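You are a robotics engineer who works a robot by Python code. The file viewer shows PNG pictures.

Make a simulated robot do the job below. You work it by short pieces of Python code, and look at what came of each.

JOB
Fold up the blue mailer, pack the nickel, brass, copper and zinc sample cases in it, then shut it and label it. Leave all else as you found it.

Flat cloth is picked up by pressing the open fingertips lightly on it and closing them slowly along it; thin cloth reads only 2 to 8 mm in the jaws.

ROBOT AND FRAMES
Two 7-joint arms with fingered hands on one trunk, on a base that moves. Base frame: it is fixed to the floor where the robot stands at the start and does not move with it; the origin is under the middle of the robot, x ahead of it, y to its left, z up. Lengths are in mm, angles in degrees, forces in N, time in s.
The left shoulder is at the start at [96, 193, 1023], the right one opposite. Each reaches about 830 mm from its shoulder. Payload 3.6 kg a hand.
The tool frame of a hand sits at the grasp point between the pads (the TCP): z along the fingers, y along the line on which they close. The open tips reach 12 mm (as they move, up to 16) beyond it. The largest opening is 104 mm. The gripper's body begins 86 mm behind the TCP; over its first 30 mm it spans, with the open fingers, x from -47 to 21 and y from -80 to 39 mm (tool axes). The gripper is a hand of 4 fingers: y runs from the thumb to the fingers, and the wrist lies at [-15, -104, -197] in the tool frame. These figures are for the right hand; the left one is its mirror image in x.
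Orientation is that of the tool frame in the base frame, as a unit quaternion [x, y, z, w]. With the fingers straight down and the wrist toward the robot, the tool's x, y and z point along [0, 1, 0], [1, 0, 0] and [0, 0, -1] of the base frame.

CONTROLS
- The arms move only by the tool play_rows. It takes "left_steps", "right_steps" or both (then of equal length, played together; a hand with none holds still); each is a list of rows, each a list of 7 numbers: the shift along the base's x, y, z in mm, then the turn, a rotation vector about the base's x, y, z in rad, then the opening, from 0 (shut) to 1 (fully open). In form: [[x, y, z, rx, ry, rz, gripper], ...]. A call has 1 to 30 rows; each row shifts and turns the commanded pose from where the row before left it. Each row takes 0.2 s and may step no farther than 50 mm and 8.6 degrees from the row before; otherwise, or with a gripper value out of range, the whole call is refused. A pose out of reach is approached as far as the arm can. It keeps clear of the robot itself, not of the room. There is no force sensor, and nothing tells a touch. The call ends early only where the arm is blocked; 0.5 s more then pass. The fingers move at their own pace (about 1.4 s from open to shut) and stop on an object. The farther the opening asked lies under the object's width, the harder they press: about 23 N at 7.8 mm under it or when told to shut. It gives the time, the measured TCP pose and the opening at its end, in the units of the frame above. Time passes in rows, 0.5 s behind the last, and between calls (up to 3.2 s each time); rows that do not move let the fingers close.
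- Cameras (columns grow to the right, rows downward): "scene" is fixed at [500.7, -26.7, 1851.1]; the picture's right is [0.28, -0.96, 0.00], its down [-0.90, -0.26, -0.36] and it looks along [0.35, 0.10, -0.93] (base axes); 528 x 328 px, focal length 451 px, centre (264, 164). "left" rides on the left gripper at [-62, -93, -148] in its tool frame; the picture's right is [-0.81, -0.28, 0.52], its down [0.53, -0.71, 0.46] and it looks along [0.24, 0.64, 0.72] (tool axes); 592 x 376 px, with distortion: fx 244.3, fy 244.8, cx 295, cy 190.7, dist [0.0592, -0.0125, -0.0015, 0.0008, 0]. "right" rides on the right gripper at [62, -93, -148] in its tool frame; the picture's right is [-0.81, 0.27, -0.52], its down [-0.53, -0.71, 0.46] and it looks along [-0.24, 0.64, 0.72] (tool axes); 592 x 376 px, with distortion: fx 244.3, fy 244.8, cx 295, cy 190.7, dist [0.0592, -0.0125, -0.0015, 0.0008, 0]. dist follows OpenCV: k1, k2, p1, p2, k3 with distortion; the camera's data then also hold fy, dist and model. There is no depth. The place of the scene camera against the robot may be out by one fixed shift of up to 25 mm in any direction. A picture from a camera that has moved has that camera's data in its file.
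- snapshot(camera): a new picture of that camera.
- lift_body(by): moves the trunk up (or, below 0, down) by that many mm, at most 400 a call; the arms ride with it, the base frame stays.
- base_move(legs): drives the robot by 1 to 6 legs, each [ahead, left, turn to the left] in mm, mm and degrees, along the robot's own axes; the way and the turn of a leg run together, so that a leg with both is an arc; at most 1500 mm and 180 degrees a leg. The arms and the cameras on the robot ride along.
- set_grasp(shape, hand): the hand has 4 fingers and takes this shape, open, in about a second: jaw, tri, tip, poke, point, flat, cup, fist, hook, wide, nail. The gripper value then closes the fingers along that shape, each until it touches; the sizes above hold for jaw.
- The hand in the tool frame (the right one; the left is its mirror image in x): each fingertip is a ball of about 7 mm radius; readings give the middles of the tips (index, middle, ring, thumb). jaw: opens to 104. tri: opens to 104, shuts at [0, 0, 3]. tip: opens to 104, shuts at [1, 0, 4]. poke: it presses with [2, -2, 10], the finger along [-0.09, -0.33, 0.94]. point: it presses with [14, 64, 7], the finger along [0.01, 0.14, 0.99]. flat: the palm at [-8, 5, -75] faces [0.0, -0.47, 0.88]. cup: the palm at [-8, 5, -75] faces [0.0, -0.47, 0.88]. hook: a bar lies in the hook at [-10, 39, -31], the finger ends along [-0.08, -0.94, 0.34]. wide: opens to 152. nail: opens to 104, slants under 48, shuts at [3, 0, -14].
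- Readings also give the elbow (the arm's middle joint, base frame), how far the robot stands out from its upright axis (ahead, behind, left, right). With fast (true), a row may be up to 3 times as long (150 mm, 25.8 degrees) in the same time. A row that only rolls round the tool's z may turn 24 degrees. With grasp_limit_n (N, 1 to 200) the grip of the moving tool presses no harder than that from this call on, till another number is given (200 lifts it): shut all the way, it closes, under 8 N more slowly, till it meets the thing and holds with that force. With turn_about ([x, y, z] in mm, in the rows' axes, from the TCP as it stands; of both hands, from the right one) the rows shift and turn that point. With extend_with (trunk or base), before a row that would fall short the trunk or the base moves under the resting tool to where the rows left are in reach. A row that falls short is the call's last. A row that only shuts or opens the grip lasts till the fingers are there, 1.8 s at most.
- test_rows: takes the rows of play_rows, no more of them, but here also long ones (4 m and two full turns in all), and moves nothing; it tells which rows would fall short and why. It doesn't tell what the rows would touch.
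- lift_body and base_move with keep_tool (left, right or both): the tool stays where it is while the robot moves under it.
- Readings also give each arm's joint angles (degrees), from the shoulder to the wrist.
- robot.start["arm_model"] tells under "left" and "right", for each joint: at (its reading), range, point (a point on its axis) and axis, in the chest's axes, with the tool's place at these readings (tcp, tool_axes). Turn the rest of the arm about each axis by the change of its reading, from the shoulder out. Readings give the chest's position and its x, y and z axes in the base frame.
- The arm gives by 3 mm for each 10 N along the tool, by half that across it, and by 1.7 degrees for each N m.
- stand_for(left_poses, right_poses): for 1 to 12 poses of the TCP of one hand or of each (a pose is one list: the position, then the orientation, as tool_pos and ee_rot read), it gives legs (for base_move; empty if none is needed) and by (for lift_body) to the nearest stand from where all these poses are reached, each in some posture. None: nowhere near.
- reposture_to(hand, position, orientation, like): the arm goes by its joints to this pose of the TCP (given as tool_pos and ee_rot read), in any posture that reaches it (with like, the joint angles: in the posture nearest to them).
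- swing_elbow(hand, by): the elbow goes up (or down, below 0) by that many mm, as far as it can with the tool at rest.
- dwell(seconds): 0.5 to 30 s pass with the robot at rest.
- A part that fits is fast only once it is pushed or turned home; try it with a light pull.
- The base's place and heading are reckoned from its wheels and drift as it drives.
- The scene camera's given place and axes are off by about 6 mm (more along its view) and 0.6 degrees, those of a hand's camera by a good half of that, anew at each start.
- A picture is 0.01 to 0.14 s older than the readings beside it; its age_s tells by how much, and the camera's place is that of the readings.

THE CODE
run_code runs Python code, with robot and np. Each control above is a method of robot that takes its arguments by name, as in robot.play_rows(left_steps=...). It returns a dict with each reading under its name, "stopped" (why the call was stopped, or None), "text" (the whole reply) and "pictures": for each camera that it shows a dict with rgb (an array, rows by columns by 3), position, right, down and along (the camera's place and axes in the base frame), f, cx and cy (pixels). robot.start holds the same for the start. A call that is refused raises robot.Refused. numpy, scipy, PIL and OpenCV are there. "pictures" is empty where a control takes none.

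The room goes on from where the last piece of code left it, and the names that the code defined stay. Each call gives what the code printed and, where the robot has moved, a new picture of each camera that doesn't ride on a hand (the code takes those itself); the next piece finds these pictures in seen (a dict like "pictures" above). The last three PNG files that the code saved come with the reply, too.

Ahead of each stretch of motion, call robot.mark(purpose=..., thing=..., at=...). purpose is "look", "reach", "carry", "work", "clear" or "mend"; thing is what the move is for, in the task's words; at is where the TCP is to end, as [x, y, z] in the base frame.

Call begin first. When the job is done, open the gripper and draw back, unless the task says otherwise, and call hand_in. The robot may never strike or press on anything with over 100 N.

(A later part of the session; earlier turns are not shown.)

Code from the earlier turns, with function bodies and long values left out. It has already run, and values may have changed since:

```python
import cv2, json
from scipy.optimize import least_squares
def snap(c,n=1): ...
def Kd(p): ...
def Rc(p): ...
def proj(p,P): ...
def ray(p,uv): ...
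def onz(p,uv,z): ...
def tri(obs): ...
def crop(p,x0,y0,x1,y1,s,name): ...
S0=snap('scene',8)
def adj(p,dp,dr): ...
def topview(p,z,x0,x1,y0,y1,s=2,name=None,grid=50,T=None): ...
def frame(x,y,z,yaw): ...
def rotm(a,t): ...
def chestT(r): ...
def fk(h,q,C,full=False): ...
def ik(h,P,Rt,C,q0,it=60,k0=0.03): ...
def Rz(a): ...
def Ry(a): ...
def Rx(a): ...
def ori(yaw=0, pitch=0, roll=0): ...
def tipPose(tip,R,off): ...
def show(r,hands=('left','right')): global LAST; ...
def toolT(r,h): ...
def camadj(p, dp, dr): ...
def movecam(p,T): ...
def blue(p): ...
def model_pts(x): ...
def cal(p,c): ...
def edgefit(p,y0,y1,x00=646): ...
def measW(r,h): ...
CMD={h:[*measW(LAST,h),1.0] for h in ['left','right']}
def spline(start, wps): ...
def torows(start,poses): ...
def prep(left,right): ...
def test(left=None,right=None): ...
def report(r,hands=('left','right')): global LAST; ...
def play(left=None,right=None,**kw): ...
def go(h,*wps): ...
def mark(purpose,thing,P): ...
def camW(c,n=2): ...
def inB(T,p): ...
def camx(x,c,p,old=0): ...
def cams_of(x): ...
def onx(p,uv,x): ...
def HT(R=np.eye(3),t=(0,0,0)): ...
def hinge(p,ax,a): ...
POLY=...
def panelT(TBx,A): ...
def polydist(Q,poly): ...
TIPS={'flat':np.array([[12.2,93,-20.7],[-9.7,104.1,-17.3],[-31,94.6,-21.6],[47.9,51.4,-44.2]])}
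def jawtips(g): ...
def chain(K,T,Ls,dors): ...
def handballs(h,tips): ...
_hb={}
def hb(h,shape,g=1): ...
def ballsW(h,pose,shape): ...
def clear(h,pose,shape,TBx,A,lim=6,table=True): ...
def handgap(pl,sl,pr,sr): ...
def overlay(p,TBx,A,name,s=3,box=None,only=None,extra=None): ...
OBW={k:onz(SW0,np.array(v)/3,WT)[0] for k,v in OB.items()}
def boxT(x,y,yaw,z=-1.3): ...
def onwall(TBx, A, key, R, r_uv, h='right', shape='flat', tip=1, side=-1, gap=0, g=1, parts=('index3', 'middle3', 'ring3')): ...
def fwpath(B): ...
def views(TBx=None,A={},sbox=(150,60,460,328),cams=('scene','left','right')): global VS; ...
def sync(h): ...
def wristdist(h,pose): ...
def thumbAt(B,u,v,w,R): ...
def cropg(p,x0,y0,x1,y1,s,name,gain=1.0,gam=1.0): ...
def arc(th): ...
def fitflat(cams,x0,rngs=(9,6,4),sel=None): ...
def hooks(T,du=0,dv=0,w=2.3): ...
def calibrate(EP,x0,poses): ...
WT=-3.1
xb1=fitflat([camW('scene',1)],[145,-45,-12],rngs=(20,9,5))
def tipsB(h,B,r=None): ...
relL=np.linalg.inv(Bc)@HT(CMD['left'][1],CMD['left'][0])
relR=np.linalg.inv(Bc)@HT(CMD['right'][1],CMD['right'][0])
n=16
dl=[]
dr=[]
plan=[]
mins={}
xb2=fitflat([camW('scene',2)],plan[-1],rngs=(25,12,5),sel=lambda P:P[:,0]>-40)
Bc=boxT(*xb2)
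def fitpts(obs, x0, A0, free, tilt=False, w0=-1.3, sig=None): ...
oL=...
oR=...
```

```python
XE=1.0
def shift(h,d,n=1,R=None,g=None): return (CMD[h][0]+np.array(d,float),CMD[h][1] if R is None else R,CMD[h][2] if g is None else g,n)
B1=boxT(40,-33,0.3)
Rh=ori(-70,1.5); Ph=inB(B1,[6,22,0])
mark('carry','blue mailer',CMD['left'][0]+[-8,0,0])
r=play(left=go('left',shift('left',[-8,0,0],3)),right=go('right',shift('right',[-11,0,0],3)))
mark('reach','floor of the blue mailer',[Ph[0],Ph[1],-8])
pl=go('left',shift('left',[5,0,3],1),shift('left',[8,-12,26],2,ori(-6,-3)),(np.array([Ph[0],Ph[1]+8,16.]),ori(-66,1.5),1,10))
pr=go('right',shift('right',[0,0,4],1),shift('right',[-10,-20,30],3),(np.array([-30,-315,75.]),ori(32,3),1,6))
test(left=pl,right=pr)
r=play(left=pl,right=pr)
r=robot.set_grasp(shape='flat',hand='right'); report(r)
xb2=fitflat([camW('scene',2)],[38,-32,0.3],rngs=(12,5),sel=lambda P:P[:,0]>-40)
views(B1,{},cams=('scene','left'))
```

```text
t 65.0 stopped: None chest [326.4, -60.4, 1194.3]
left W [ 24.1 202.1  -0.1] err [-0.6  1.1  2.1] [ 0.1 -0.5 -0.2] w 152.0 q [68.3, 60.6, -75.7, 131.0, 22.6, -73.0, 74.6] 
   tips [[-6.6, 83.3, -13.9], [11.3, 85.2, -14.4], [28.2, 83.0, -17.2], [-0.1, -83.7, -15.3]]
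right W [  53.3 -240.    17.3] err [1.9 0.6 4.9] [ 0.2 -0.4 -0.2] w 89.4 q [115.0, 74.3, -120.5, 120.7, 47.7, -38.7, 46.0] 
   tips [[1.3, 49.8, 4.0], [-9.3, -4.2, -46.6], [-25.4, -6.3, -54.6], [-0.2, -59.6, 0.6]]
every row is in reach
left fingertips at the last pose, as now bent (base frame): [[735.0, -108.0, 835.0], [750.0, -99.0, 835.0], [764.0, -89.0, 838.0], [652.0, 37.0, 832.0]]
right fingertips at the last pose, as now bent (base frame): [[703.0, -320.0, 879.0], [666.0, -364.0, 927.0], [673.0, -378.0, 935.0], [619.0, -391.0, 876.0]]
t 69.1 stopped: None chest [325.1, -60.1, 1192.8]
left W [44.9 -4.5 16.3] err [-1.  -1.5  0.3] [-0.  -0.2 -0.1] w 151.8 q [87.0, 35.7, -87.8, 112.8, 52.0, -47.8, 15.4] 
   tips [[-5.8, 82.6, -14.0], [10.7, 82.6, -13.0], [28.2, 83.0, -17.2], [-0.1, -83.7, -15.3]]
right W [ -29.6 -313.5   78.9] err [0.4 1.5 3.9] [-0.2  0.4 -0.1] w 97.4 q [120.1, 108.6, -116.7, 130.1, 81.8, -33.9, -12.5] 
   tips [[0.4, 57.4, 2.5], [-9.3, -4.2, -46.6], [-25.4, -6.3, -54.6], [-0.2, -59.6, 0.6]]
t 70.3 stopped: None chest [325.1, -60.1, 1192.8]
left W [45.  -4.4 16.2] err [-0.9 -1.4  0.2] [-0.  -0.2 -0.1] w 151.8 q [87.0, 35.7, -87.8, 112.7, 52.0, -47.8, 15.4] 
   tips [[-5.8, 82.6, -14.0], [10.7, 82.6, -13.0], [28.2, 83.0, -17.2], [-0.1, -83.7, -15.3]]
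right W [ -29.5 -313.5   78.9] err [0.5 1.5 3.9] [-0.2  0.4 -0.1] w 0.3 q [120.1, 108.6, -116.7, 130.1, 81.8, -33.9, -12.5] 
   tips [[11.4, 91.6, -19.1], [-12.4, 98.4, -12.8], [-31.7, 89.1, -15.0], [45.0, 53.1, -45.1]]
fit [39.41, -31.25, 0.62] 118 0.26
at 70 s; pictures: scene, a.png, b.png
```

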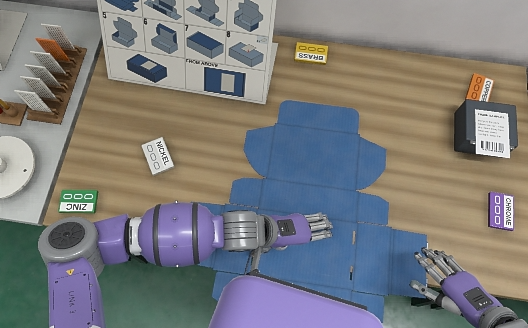

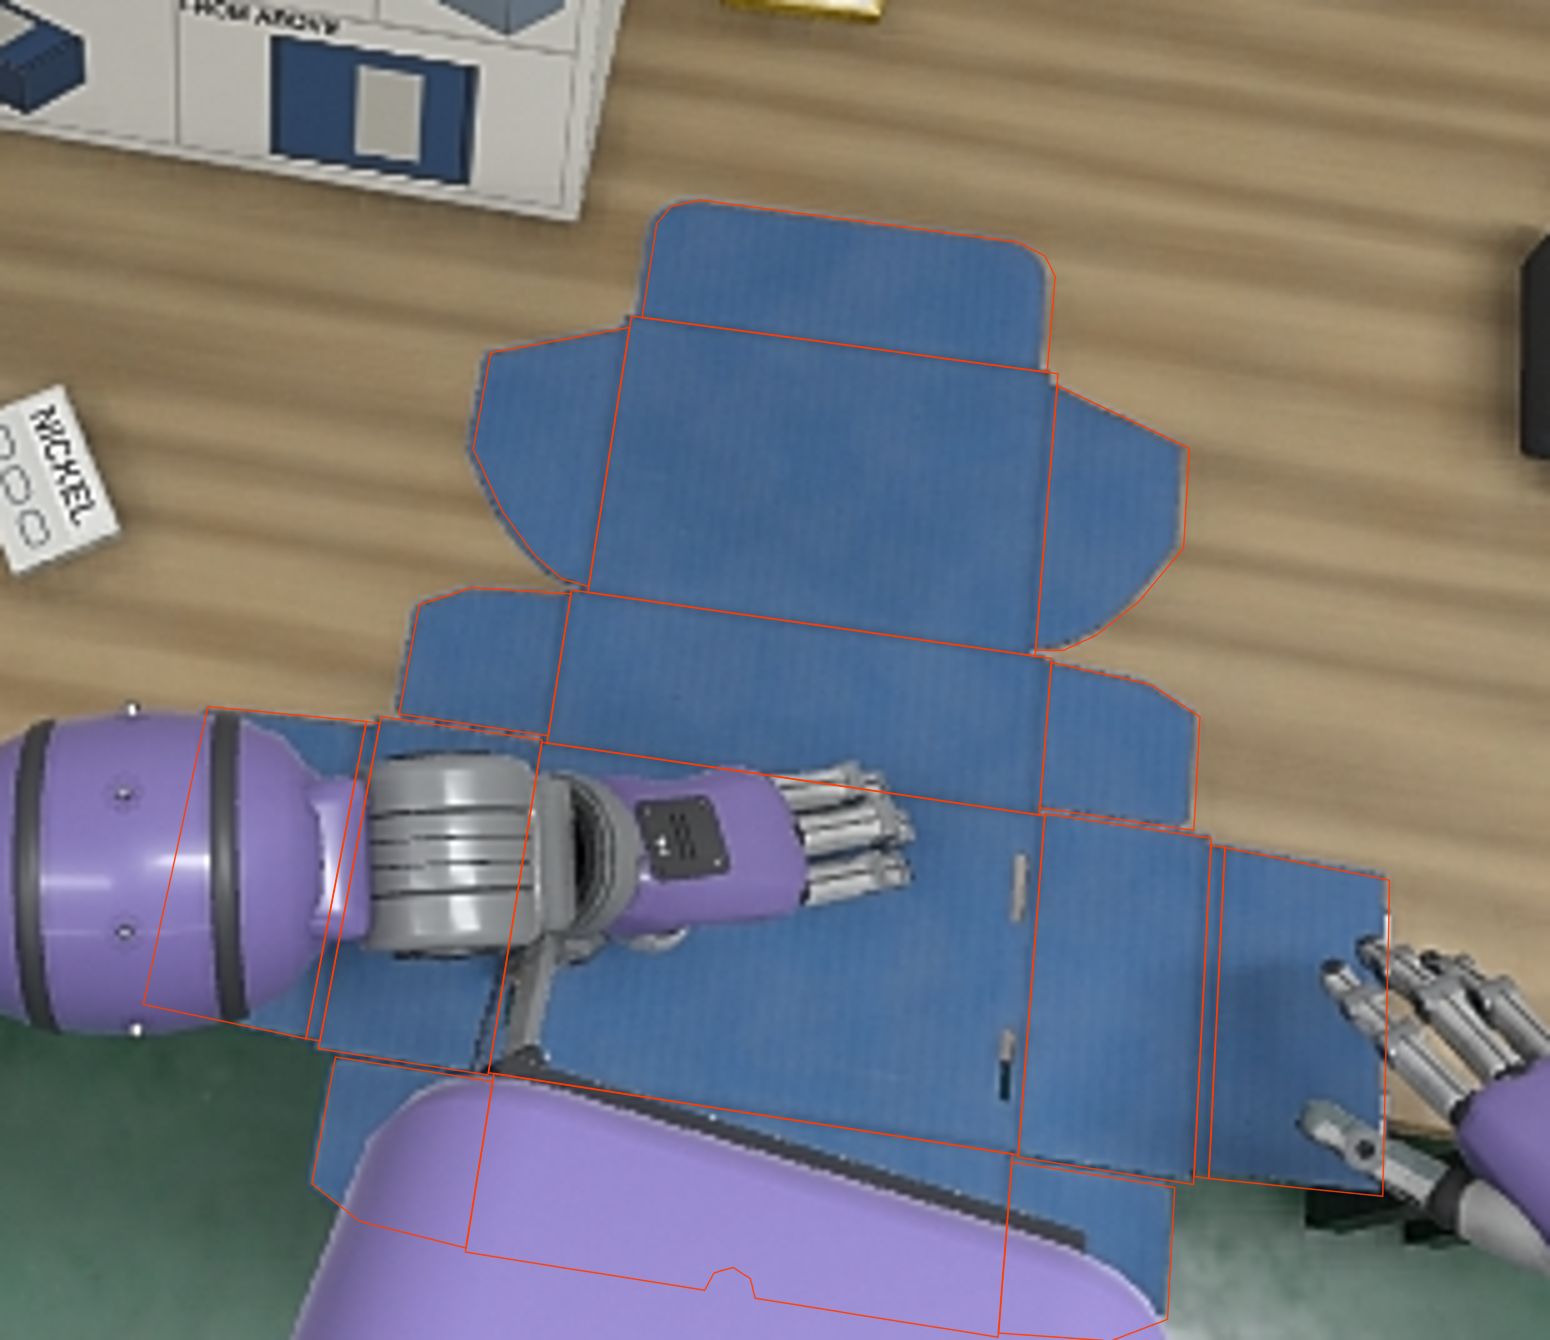

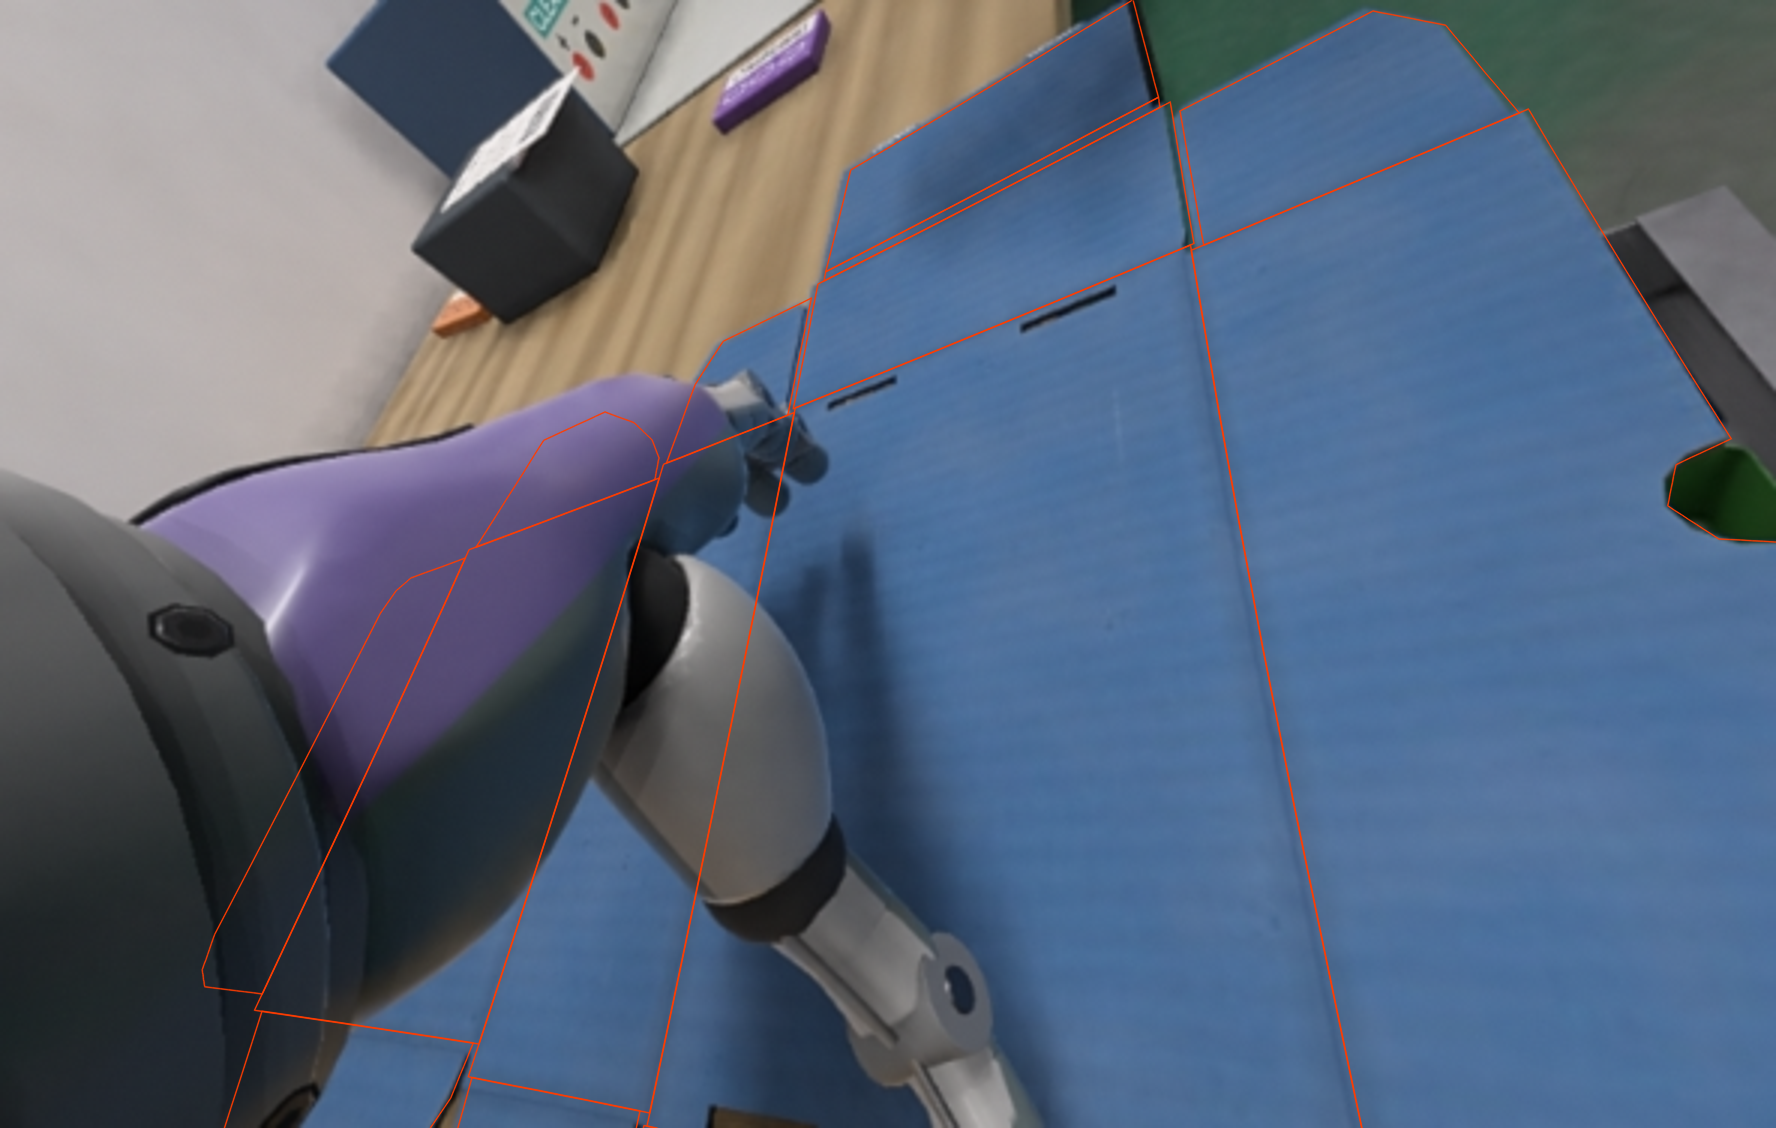

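```python
B1=boxT(40.5,-32,0.6); sync('left'); sync('right')
TIPS['flat']=np.array([[11.4,92.5,-19.8],[-11,102,-15.2],[-32,94,-20],[44,53.3,-45.4]]); FT=TIPS['flat']; _hb.clear()
fw=fwpath(B1)
Ph=inB(B1,[6,22,0]); Ph[2]=-11
pl=go('left',(Ph+[0,0,8],Rh,1,5),(Ph,Rh,1,3))
Rpre=ori(42,32); Ppre=tipPose((-100,-115,-34),Rpre,FT[1])
pr=go('right',(np.array([-165,-325,0.]),ori(40,14),1,6),(np.array([-195,-270,-75.]),ori(42,26),1,4),(Ppre,Rpre,1,5))
for k,p in enumerate(pr): print(k,clear('right',p,'flat',B1,{},lim=20),wristdist('right',p),end='; ')
fwp=spline(pr[-1],[(*fw[0],3)]+[(*f,2) for f in fw[1:]])
print(robot.test_rows(right_steps=torows(CMD['right'],pr+fwp))['text'])
print(clear('left',pl[-1],'wide',B1,{'F':112},lim=20))
```

```text
0 {} 305; 1 {} 302; 2 {} 304; 3 {} 312; 4 {} 325; 5 {} 341; 6 {} 358; 7 {} 375; 8 {} 391; 9 {} 399; 10 {'eFR': (18.8, 'middle3', 'out')} 400; 11 {'eFR': (16.4, 'ring3', 'out')} 399; 12 {'F': (19.4, 'middle3', 'out'), 'eFR': (15.2, 'ring2', 'out')} 397; 13 {'F': (17.2, 'middle2', 'out'), 'eFR': (14.8, 'ring2', 'out')} 395; 14 {'F': (14.4, 'ring2', 'out'), 'eFR': (13.4, 'ring2', 'out')} 392; every row is in reach
right fingertips at the last pose, as now bent (base frame): [[608.0, -159.0, 866.0], [631.0, -160.0, 861.0], [647.0, -177.0, 862.0], [561.0, -186.0, 888.0]]
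{'base': (-7.0, 'th3', 'in'), 'F': (17.0, 'thball', 'in'), 'B': (11.8, 'ring3', 'in'), 'oL': (10.8, 'th3', 'in'), 'table': (-3.7, 'th3')}
at 70 s; pictures: scene
```

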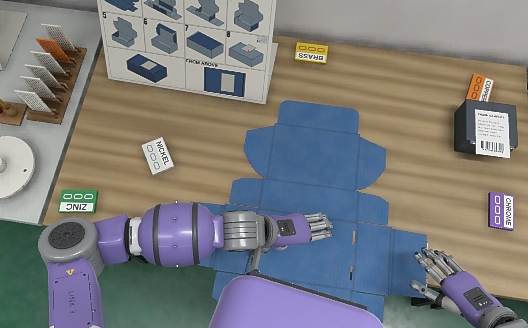

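```python
mark('reach','front wall of the blue mailer',Ppre)
r=play(left=pl,right=pr)
mark('work','front wall of the blue mailer',fw[-1][0])
r=play(right=fwp)
views(B1,{'F':110})
```

```text
t 75.6 stopped: None chest [325.8, -59.8, 1193.4]
left W [46.4 -9.2 -7.5] err [0.2 0.7 3.5] [ 0.5 -0.   0.1] w 152.0 q [86.4, 33.5, -90.1, 107.4, 55.4, -44.1, 8.1] 
   tips [[-5.8, 82.6, -14.0], [11.3, 82.7, -13.6], [28.2, 83.0, -17.2], [-0.1, -83.7, -15.3]]
right W [-167.  -159.5 -103.8] err [-1.3 -0.2 -2.8] [-0.  -0.3 -0.1] w 96.0 q [19.9, 70.7, -81.0, 109.0, 66.7, 45.6, -36.8] 
   tips [[11.6, 95.8, -25.0], [-11.1, 105.7, -18.8], [-33.0, 97.1, -23.6], [40.2, 56.2, -46.9]]
t 79.1 stopped: None chest [325.1, -60.7, 1195.6]
right W [ -93.7 -198.9   37. ] err [-0.9 -2.1  0.7] [ 0.1 -0.1  0.1] w 96.0 q [-3.6, 108.3, -24.2, 137.0, 126.4, 2.7, -69.7] 
   tips [[11.6, 95.8, -25.0], [-10.0, 106.6, -19.8], [-32.3, 98.1, -23.8], [40.2, 56.2, -46.9]]
at 79 s; pictures: scene, a.png, b.png, c.png
```

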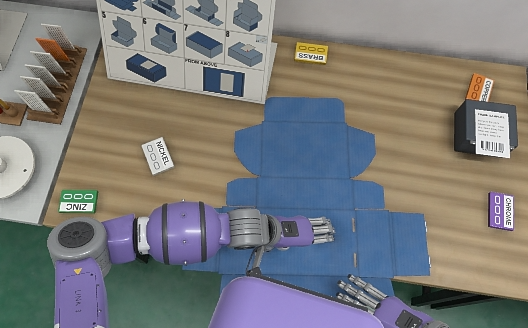

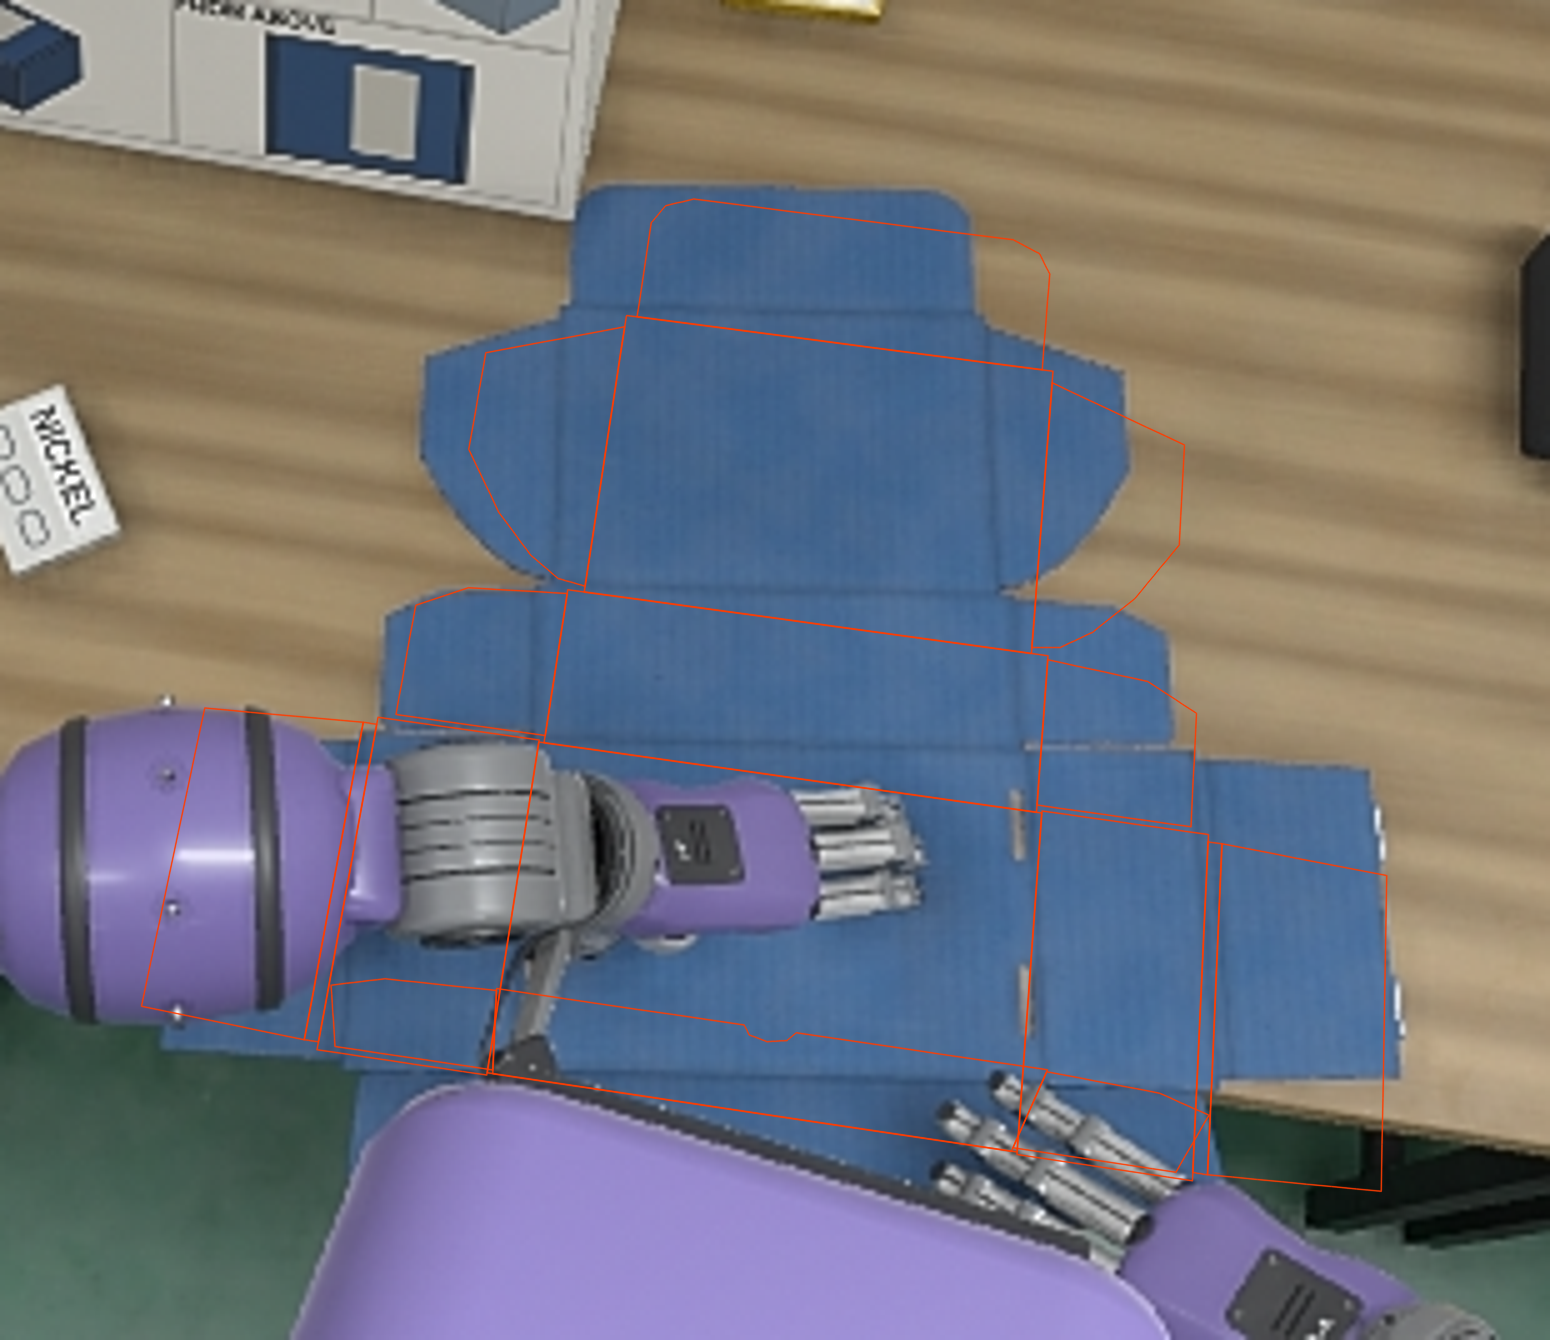

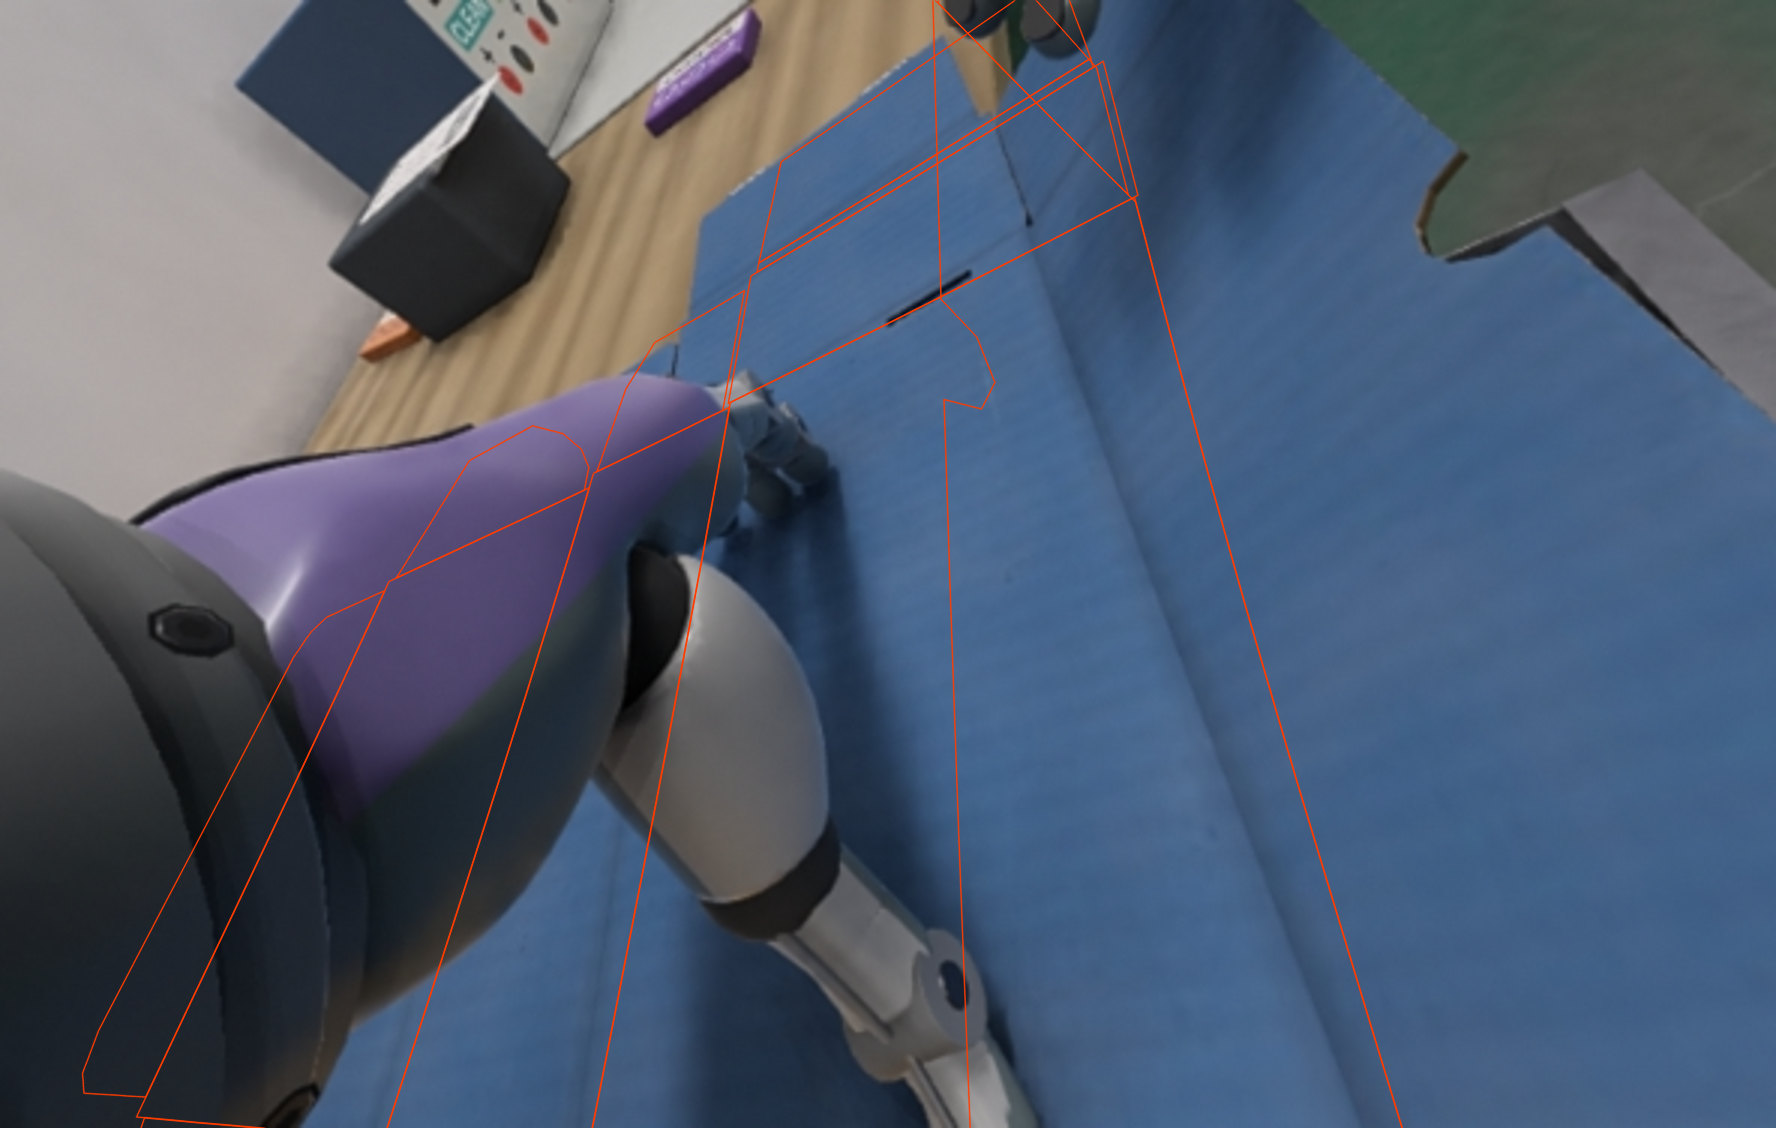

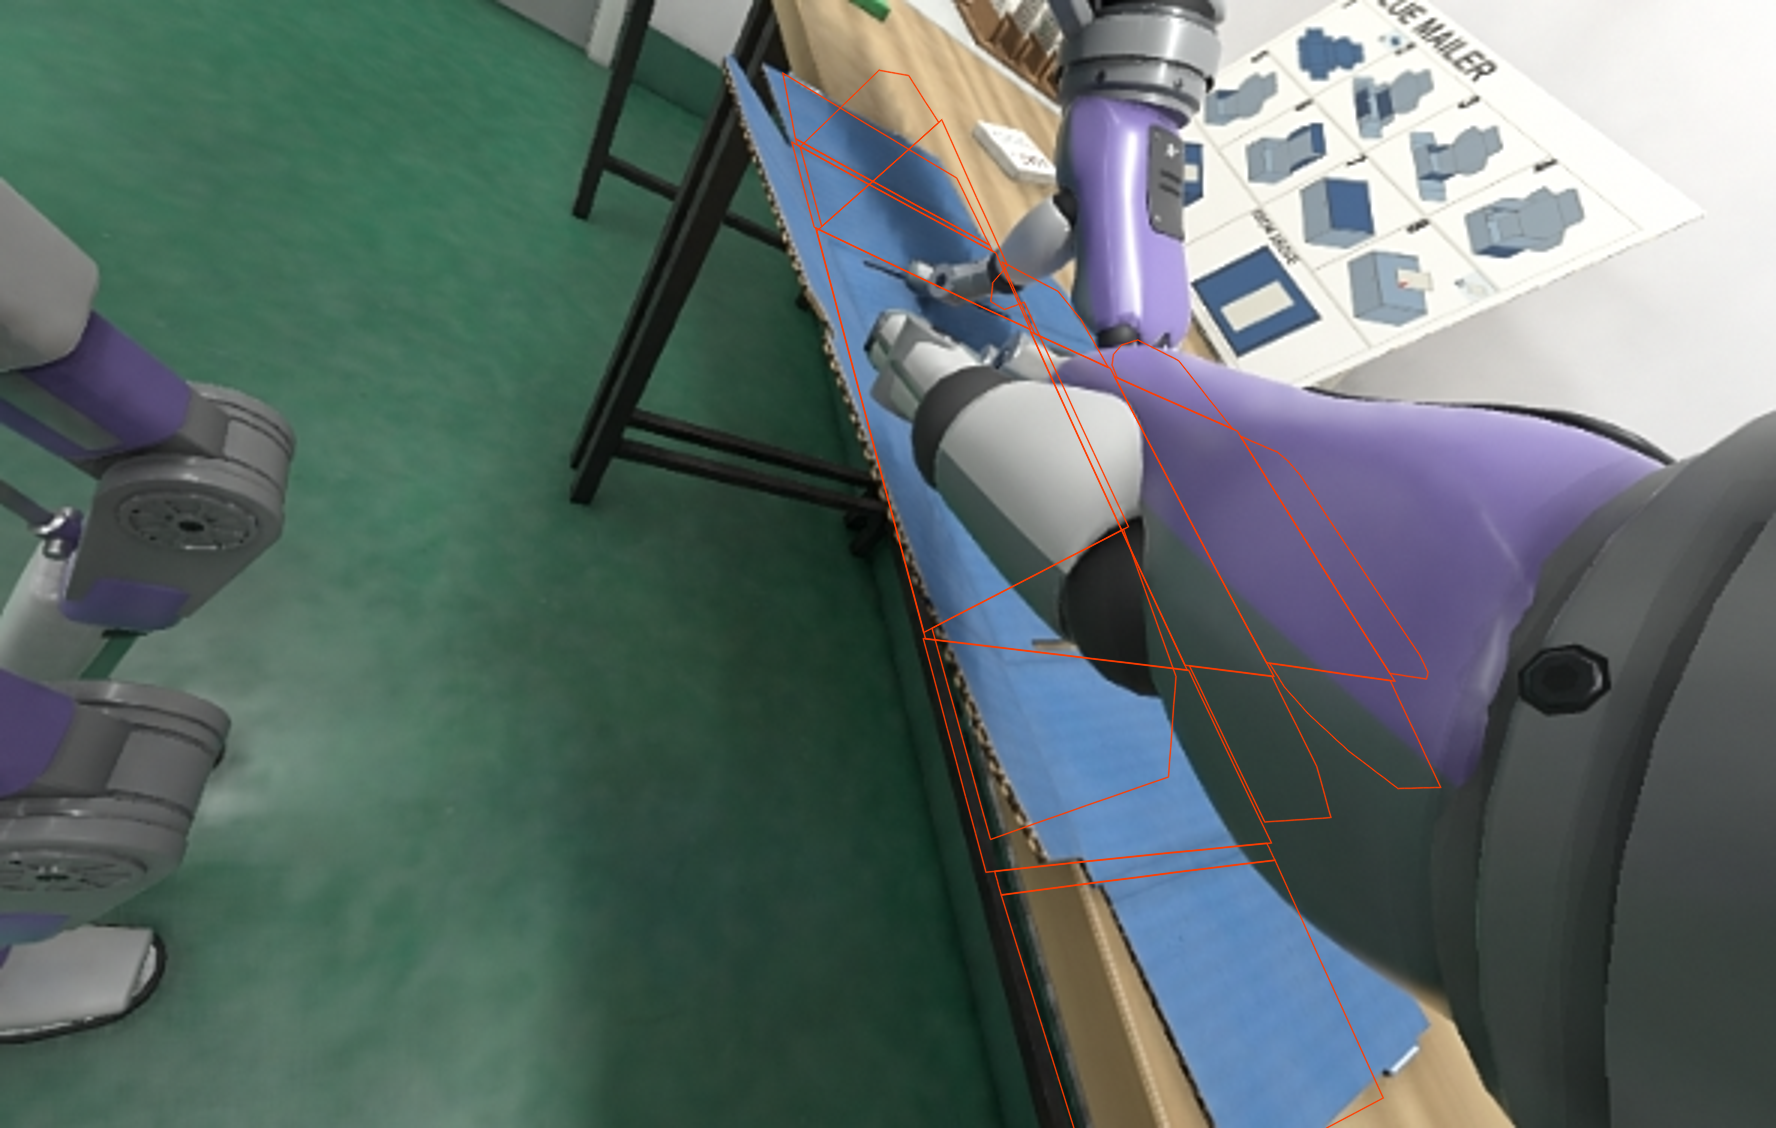

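```python
xb2=fitflat([VS['scene']],[62,-30,7.5],rngs=(14,7,4),sel=lambda P:P[:,0]>-40)
oo=[(VS['left'],'F',(-154.7,-11,1.3),np.array([1467,158])/3),(VS['left'],'F',(-154.7,11,1.3),np.array([1549,226])/3),(VS['left'],'base',(-77.5,-118,1.3),np.array([1029,222])/3),
(VS['right'],'eFL',(-136.5,188,0),np.array([727,60])/3),(VS['right'],'F',(-154.7,0,0),np.array([829,335])/3),(VS['left'],'base',(-57,-111,1.3),np.array([970,273])/3),(VS['left'],'base',(-24.6,-111,1.3),np.array([888,324])/3)]
xb3,A=fitpts(oo,xb2,{'F':25},['F'],sig=[2,2,0.4]); Bc=boxT(*xb3)
a=cv2.cvtColor(S0['rgb'],cv2.COLOR_RGB2GRAY).astype(np.float32); b=cv2.cvtColor(VS['scene']['rgb'],cv2.COLOR_RGB2GRAY).astype(np.float32)
for box in [(105,40,165,85),(200,50,260,95)]:
    x0,y0,x1,y1=box; print(cv2.phaseCorrelate(a[y0:y1,x0:x1].copy(),b[y0:y1,x0:x1].copy(),cv2.createHanningWindow((x1-x0,y1-y0),cv2.CV_32F)))
print(tipsB('left',Bc),tipsB('right',Bc))
views(Bc,A,cams=('left','right'))
```

```text
fit [55.86, -33.68, 7.56] 117 0.22
pose [57.27, -35.85, 7.33] {'F': 29.0} res [-0.8, -1.9, 0.2, 0.7, -0.7, 0.7, -1.0, 0.4, -7.0, -4.0, 0.6, -0.2, -0.5, -0.1]
((-0.6875621785932644, 0.003939558857965153), 0.9055263992592141)
((-0.636648171523003, 0.13627165647553952), 1.0001233291625977)
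[[  6.2 -55.    9.3]
 [ 20.9 -50.7   8.4]
 [ 39.2 -47.2  13. ]
 [-25.  108.8   7.4]] [[-125.3  -60.9   73.5]
 [-101.2  -64.5   69.5]
 [ -88.4  -84.8   72.6]
 [-173.   -77.7   91. ]]
at 79 s; pictures: b.png, c.png
```

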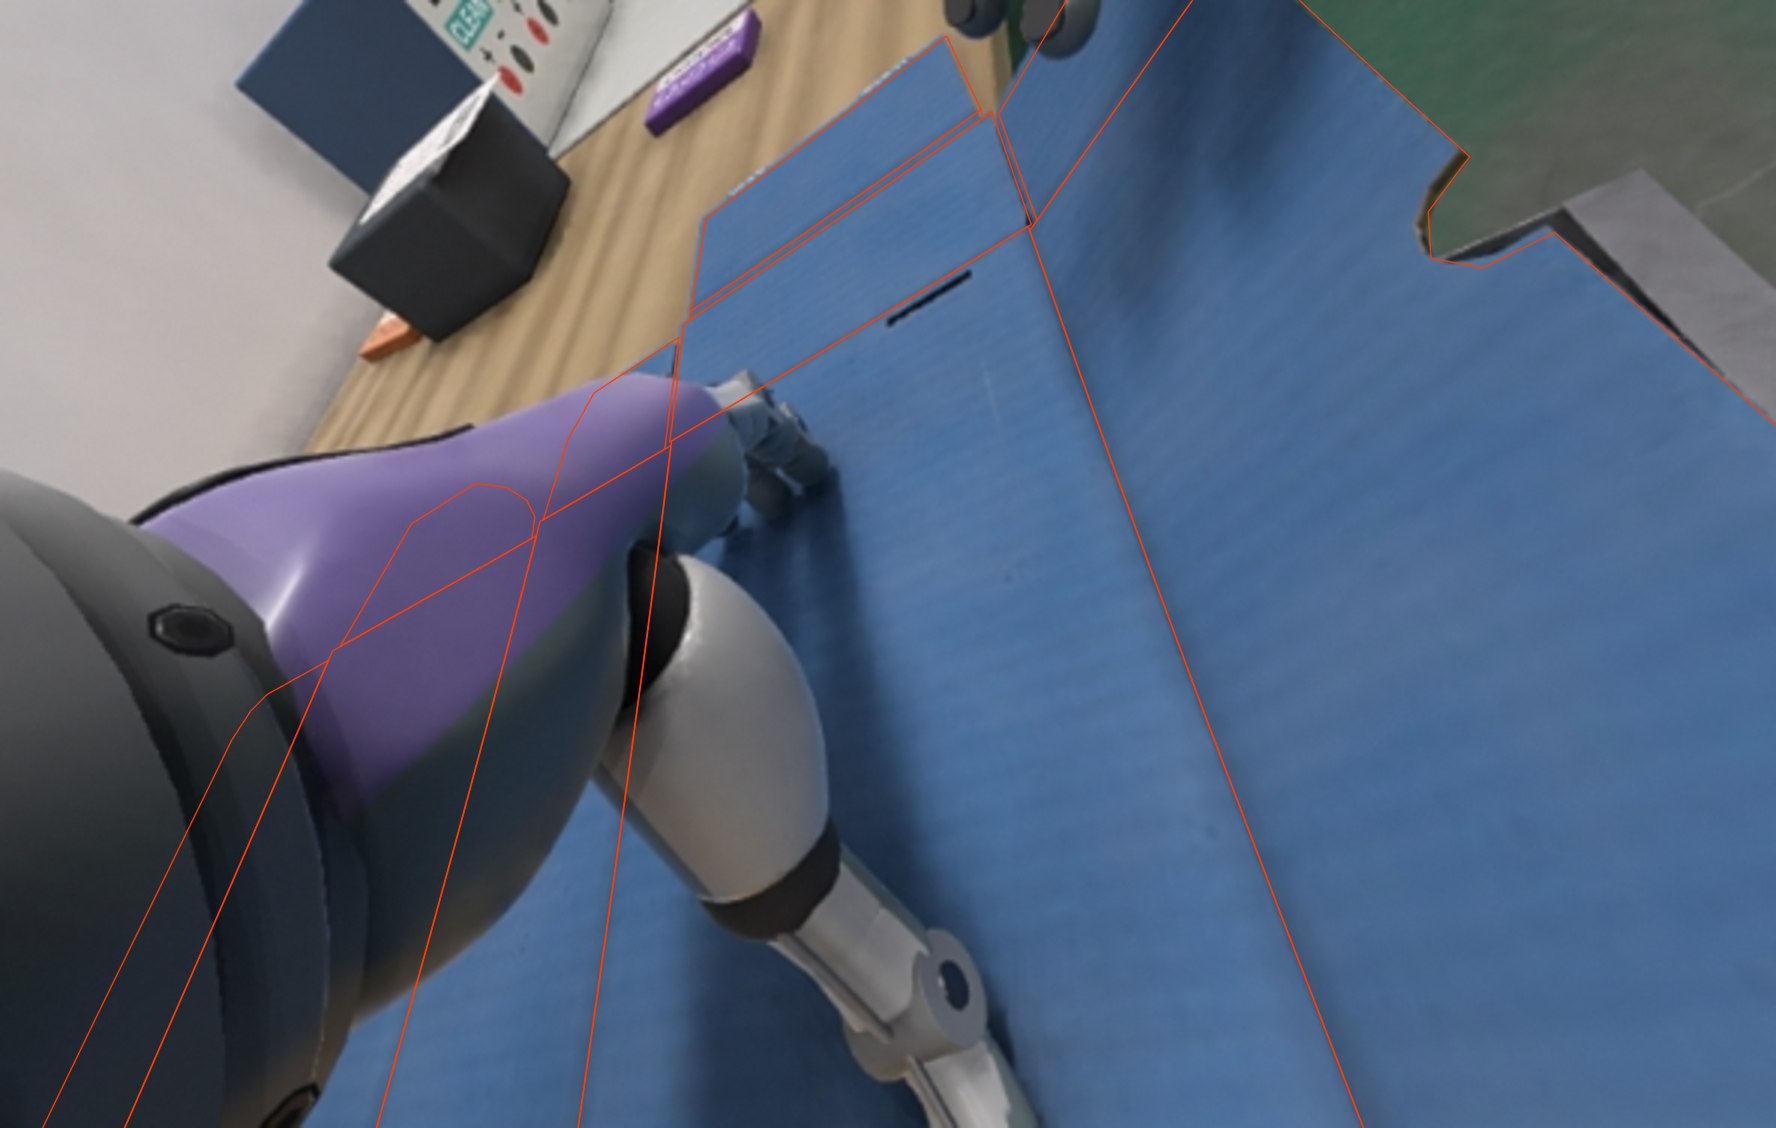

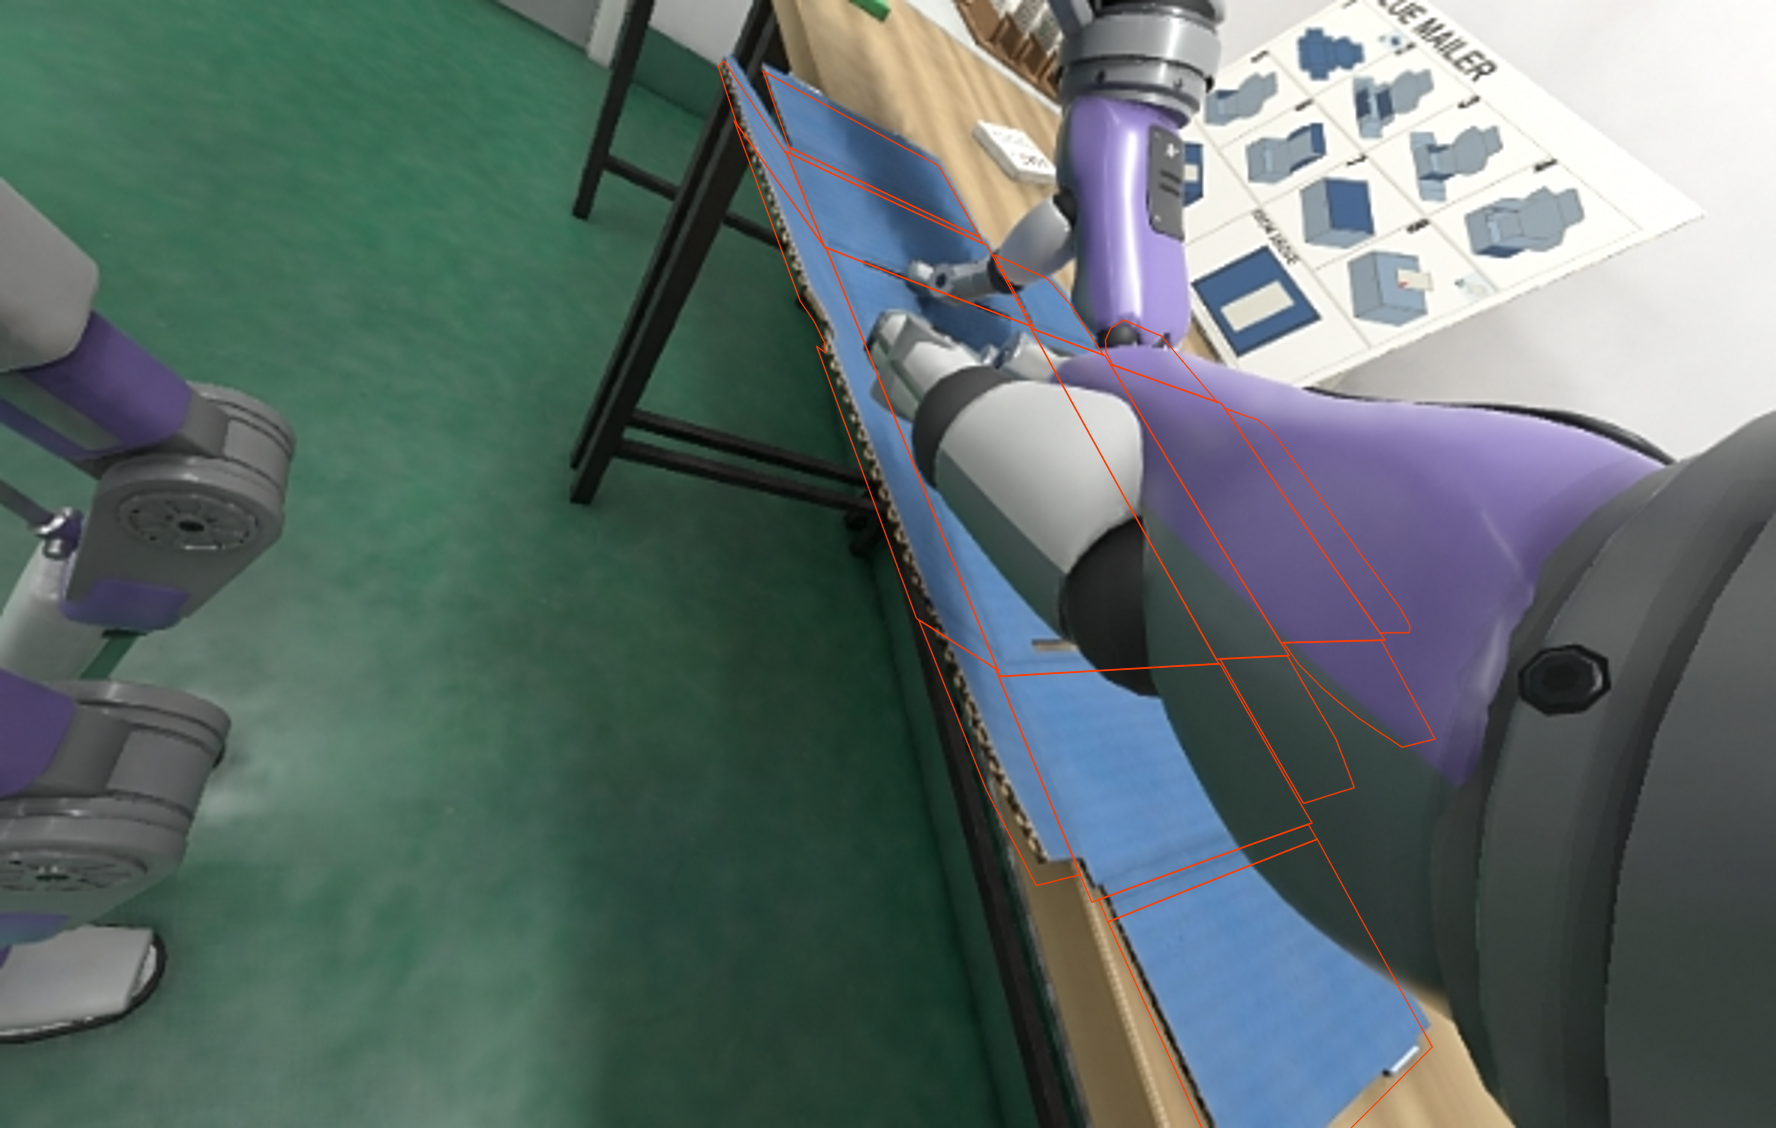

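```python
Bc=boxT(56.8,-35,7.4); A={'F':29}
TIPS['wide']=np.array([[5.9,82.6,-13.5],[-11,82.6,-12.8],[-28.2,82,-15.5],[0,-83.5,-15]]); TIPS['flat']=np.array([[11.6,95,-23],[-10.5,105,-18],[-32.5,97,-23],[41,55.5,-46.5]]); FT=TIPS['flat']; _hb.clear()
WTH=np.array([0,-83.5,-15.])
Rh=ori(-32,1.0); t=inB(Bc,[-60,-35,0]); t[2]=3.2; Ph=t-Rh@WTH; print(Ph)
pl=go('left',shift('left',[0,0,14],2),(Ph+[0,0,20],Rh,1,7),(Ph+[0,0,6],Rh,1,2),(Ph,Rh,1,2))
for th in (90,110,120,130): print(th,clear('left',(Ph+[0,0,4],Rh,1),'wide',Bc,{'F':th},lim=10))
def fwpose(B,th,r_=60,gap=0,v=-28):
    yaw=np.interp(th,[20,120],[36,40]); pit=np.interp(th,[20,70,120],[32,28,20]); R=ori(yaw,pit)
    return (onwall(B,{'F':th},'F',R,(-77.5-r_,v),gap=gap),R,1.0)
f0=fwpose(Bc,29,58,9)
pr=go('right',shift('right',[-52,0,-14],3,ori(54,14)),(f0[0]+[-32,-18,8],ori(42,29),1,4),(*f0,3))
for k,p in enumerate(pr): print(k,clear('right',p,'flat',Bc,A,lim=20),wristdist('right',p),handgap(pl[k],'wide',p,'flat')[0],end='; ')
print()
fw=[fwpose(Bc,th,58) for th in (35,45,55,65,75,85,95,102,106)]
for th,f in zip((35,45,55,65,75,85,95,102,106),fw): print(th,clear('right',f,'flat',Bc,{'F':th}),wristdist('right',f),handgap(pl[-1],'wide',f,'flat'))
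print(robot.test_rows(right_steps=torows(CMD['right'],pr+fw))['text'][:300]); test(left=pl)
```

```text
[  72.8 -121.8  -10.3]
90 {'base': (-1.0, 'th3', 'in'), 'F': (6.5, 'th2', 'in'), 'B': (3.5, 'ring3', 'in'), 'eBR': (2.6, 'middle3', 'in'), 'oR': (0.7, 'middle3', 'in'), 'table': (2.3, 'th3')}
110 {'base': (-1.0, 'th3', 'in'), 'F': (-6.7, 'th1', 'in'), 'B': (3.5, 'ring3', 'in'), 'eBR': (2.6, 'middle3', 'in'), 'oR': (0.7, 'middle3', 'in'), 'table': (2.3, 'th3')}
120 {'base': (-1.0, 'th3', 'in'), 'F': (-13.8, 'thball', 'in'), 'B': (3.5, 'ring3', 'in'), 'eBR': (2.6, 'middle3', 'in'), 'oR': (0.7, 'middle3', 'in'), 'table': (2.3, 'th3')}
130 {'base': (-1.0, 'th3', 'in'), 'F': (-9.3, 'th3', 'out'), 'B': (3.5, 'ring3', 'in'), 'eBR': (2.6, 'middle3', 'in'), 'oR': (0.7, 'middle3', 'in'), 'table': (2.3, 'th3')}
0 {} 267 95.2; 1 {} 262 112.9; 2 {} 265 128.9; 3 {'F': (14.9, 'ring3', 'in')} 275 138.4; 4 {'F': (6.9, 'ring3', 'out')} 294 138.0; 5 {'F': (14.5, 'ring3', 'out')} 317 120.5; 6 {} 330 106.2; 7 {'F': (19.3, 'ring3', 'out')} 334 90.7; 8 {'F': (13.9, 'ring3', 'out')} 337 73.7; 9 {'F': (9.0, 'ring3', 'out')} 338 62.1; 
35 {'F': (0.0, 'ring3', 'out')} 323 (52.8, 'th2', 'ring3')
45 {'F': (-0.0, 'ring3', 'out')} 312 (48.3, 'th2', 'ring3')
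55 {'F': (0.0, 'ring3', 'out')} 302 (43.6, 'th2', 'ring3')
65 {'F': (-0.0, 'ring3', 'out')} 293 (38.1, 'th2', 'ring3')
75 {'F': (0.0, 'ring3', 'out')} 285 (31.3, 'th2', 'ring3')
85 {'F': (0.0, 'ring3', 'out')} 277 (22.5, 'th1', 'ring3')
95 {'F': (0.0, 'ring3', 'out')} 271 (13.0, 'th1', 'ring3')
102 {'F': (-0.0, 'ring3', 'out')} 269 (6.2, 'th1', 'ring3')
106 {'F': (0.0, 'ring3', 'out')} 268 (2.3, 'th1', 'ring3')
every row is in reach
right fingertips at the last pose, as now bent (base frame): [[625.0, -105.0, 862.0], [649.0, -111.0, 862.0], [659.0, -133.0, 862.0], [574.0, -119.0, 867.0]]
every row is in reach
left fingertips at the last pose, as now bent (base frame): [[813.0, -186.0, 807.0], [819.0, -171.0, 806.0], [827.0, -155.0, 810.0], [664.0, -113.0, 806.0]]
at 79 s; pictures: scene
```

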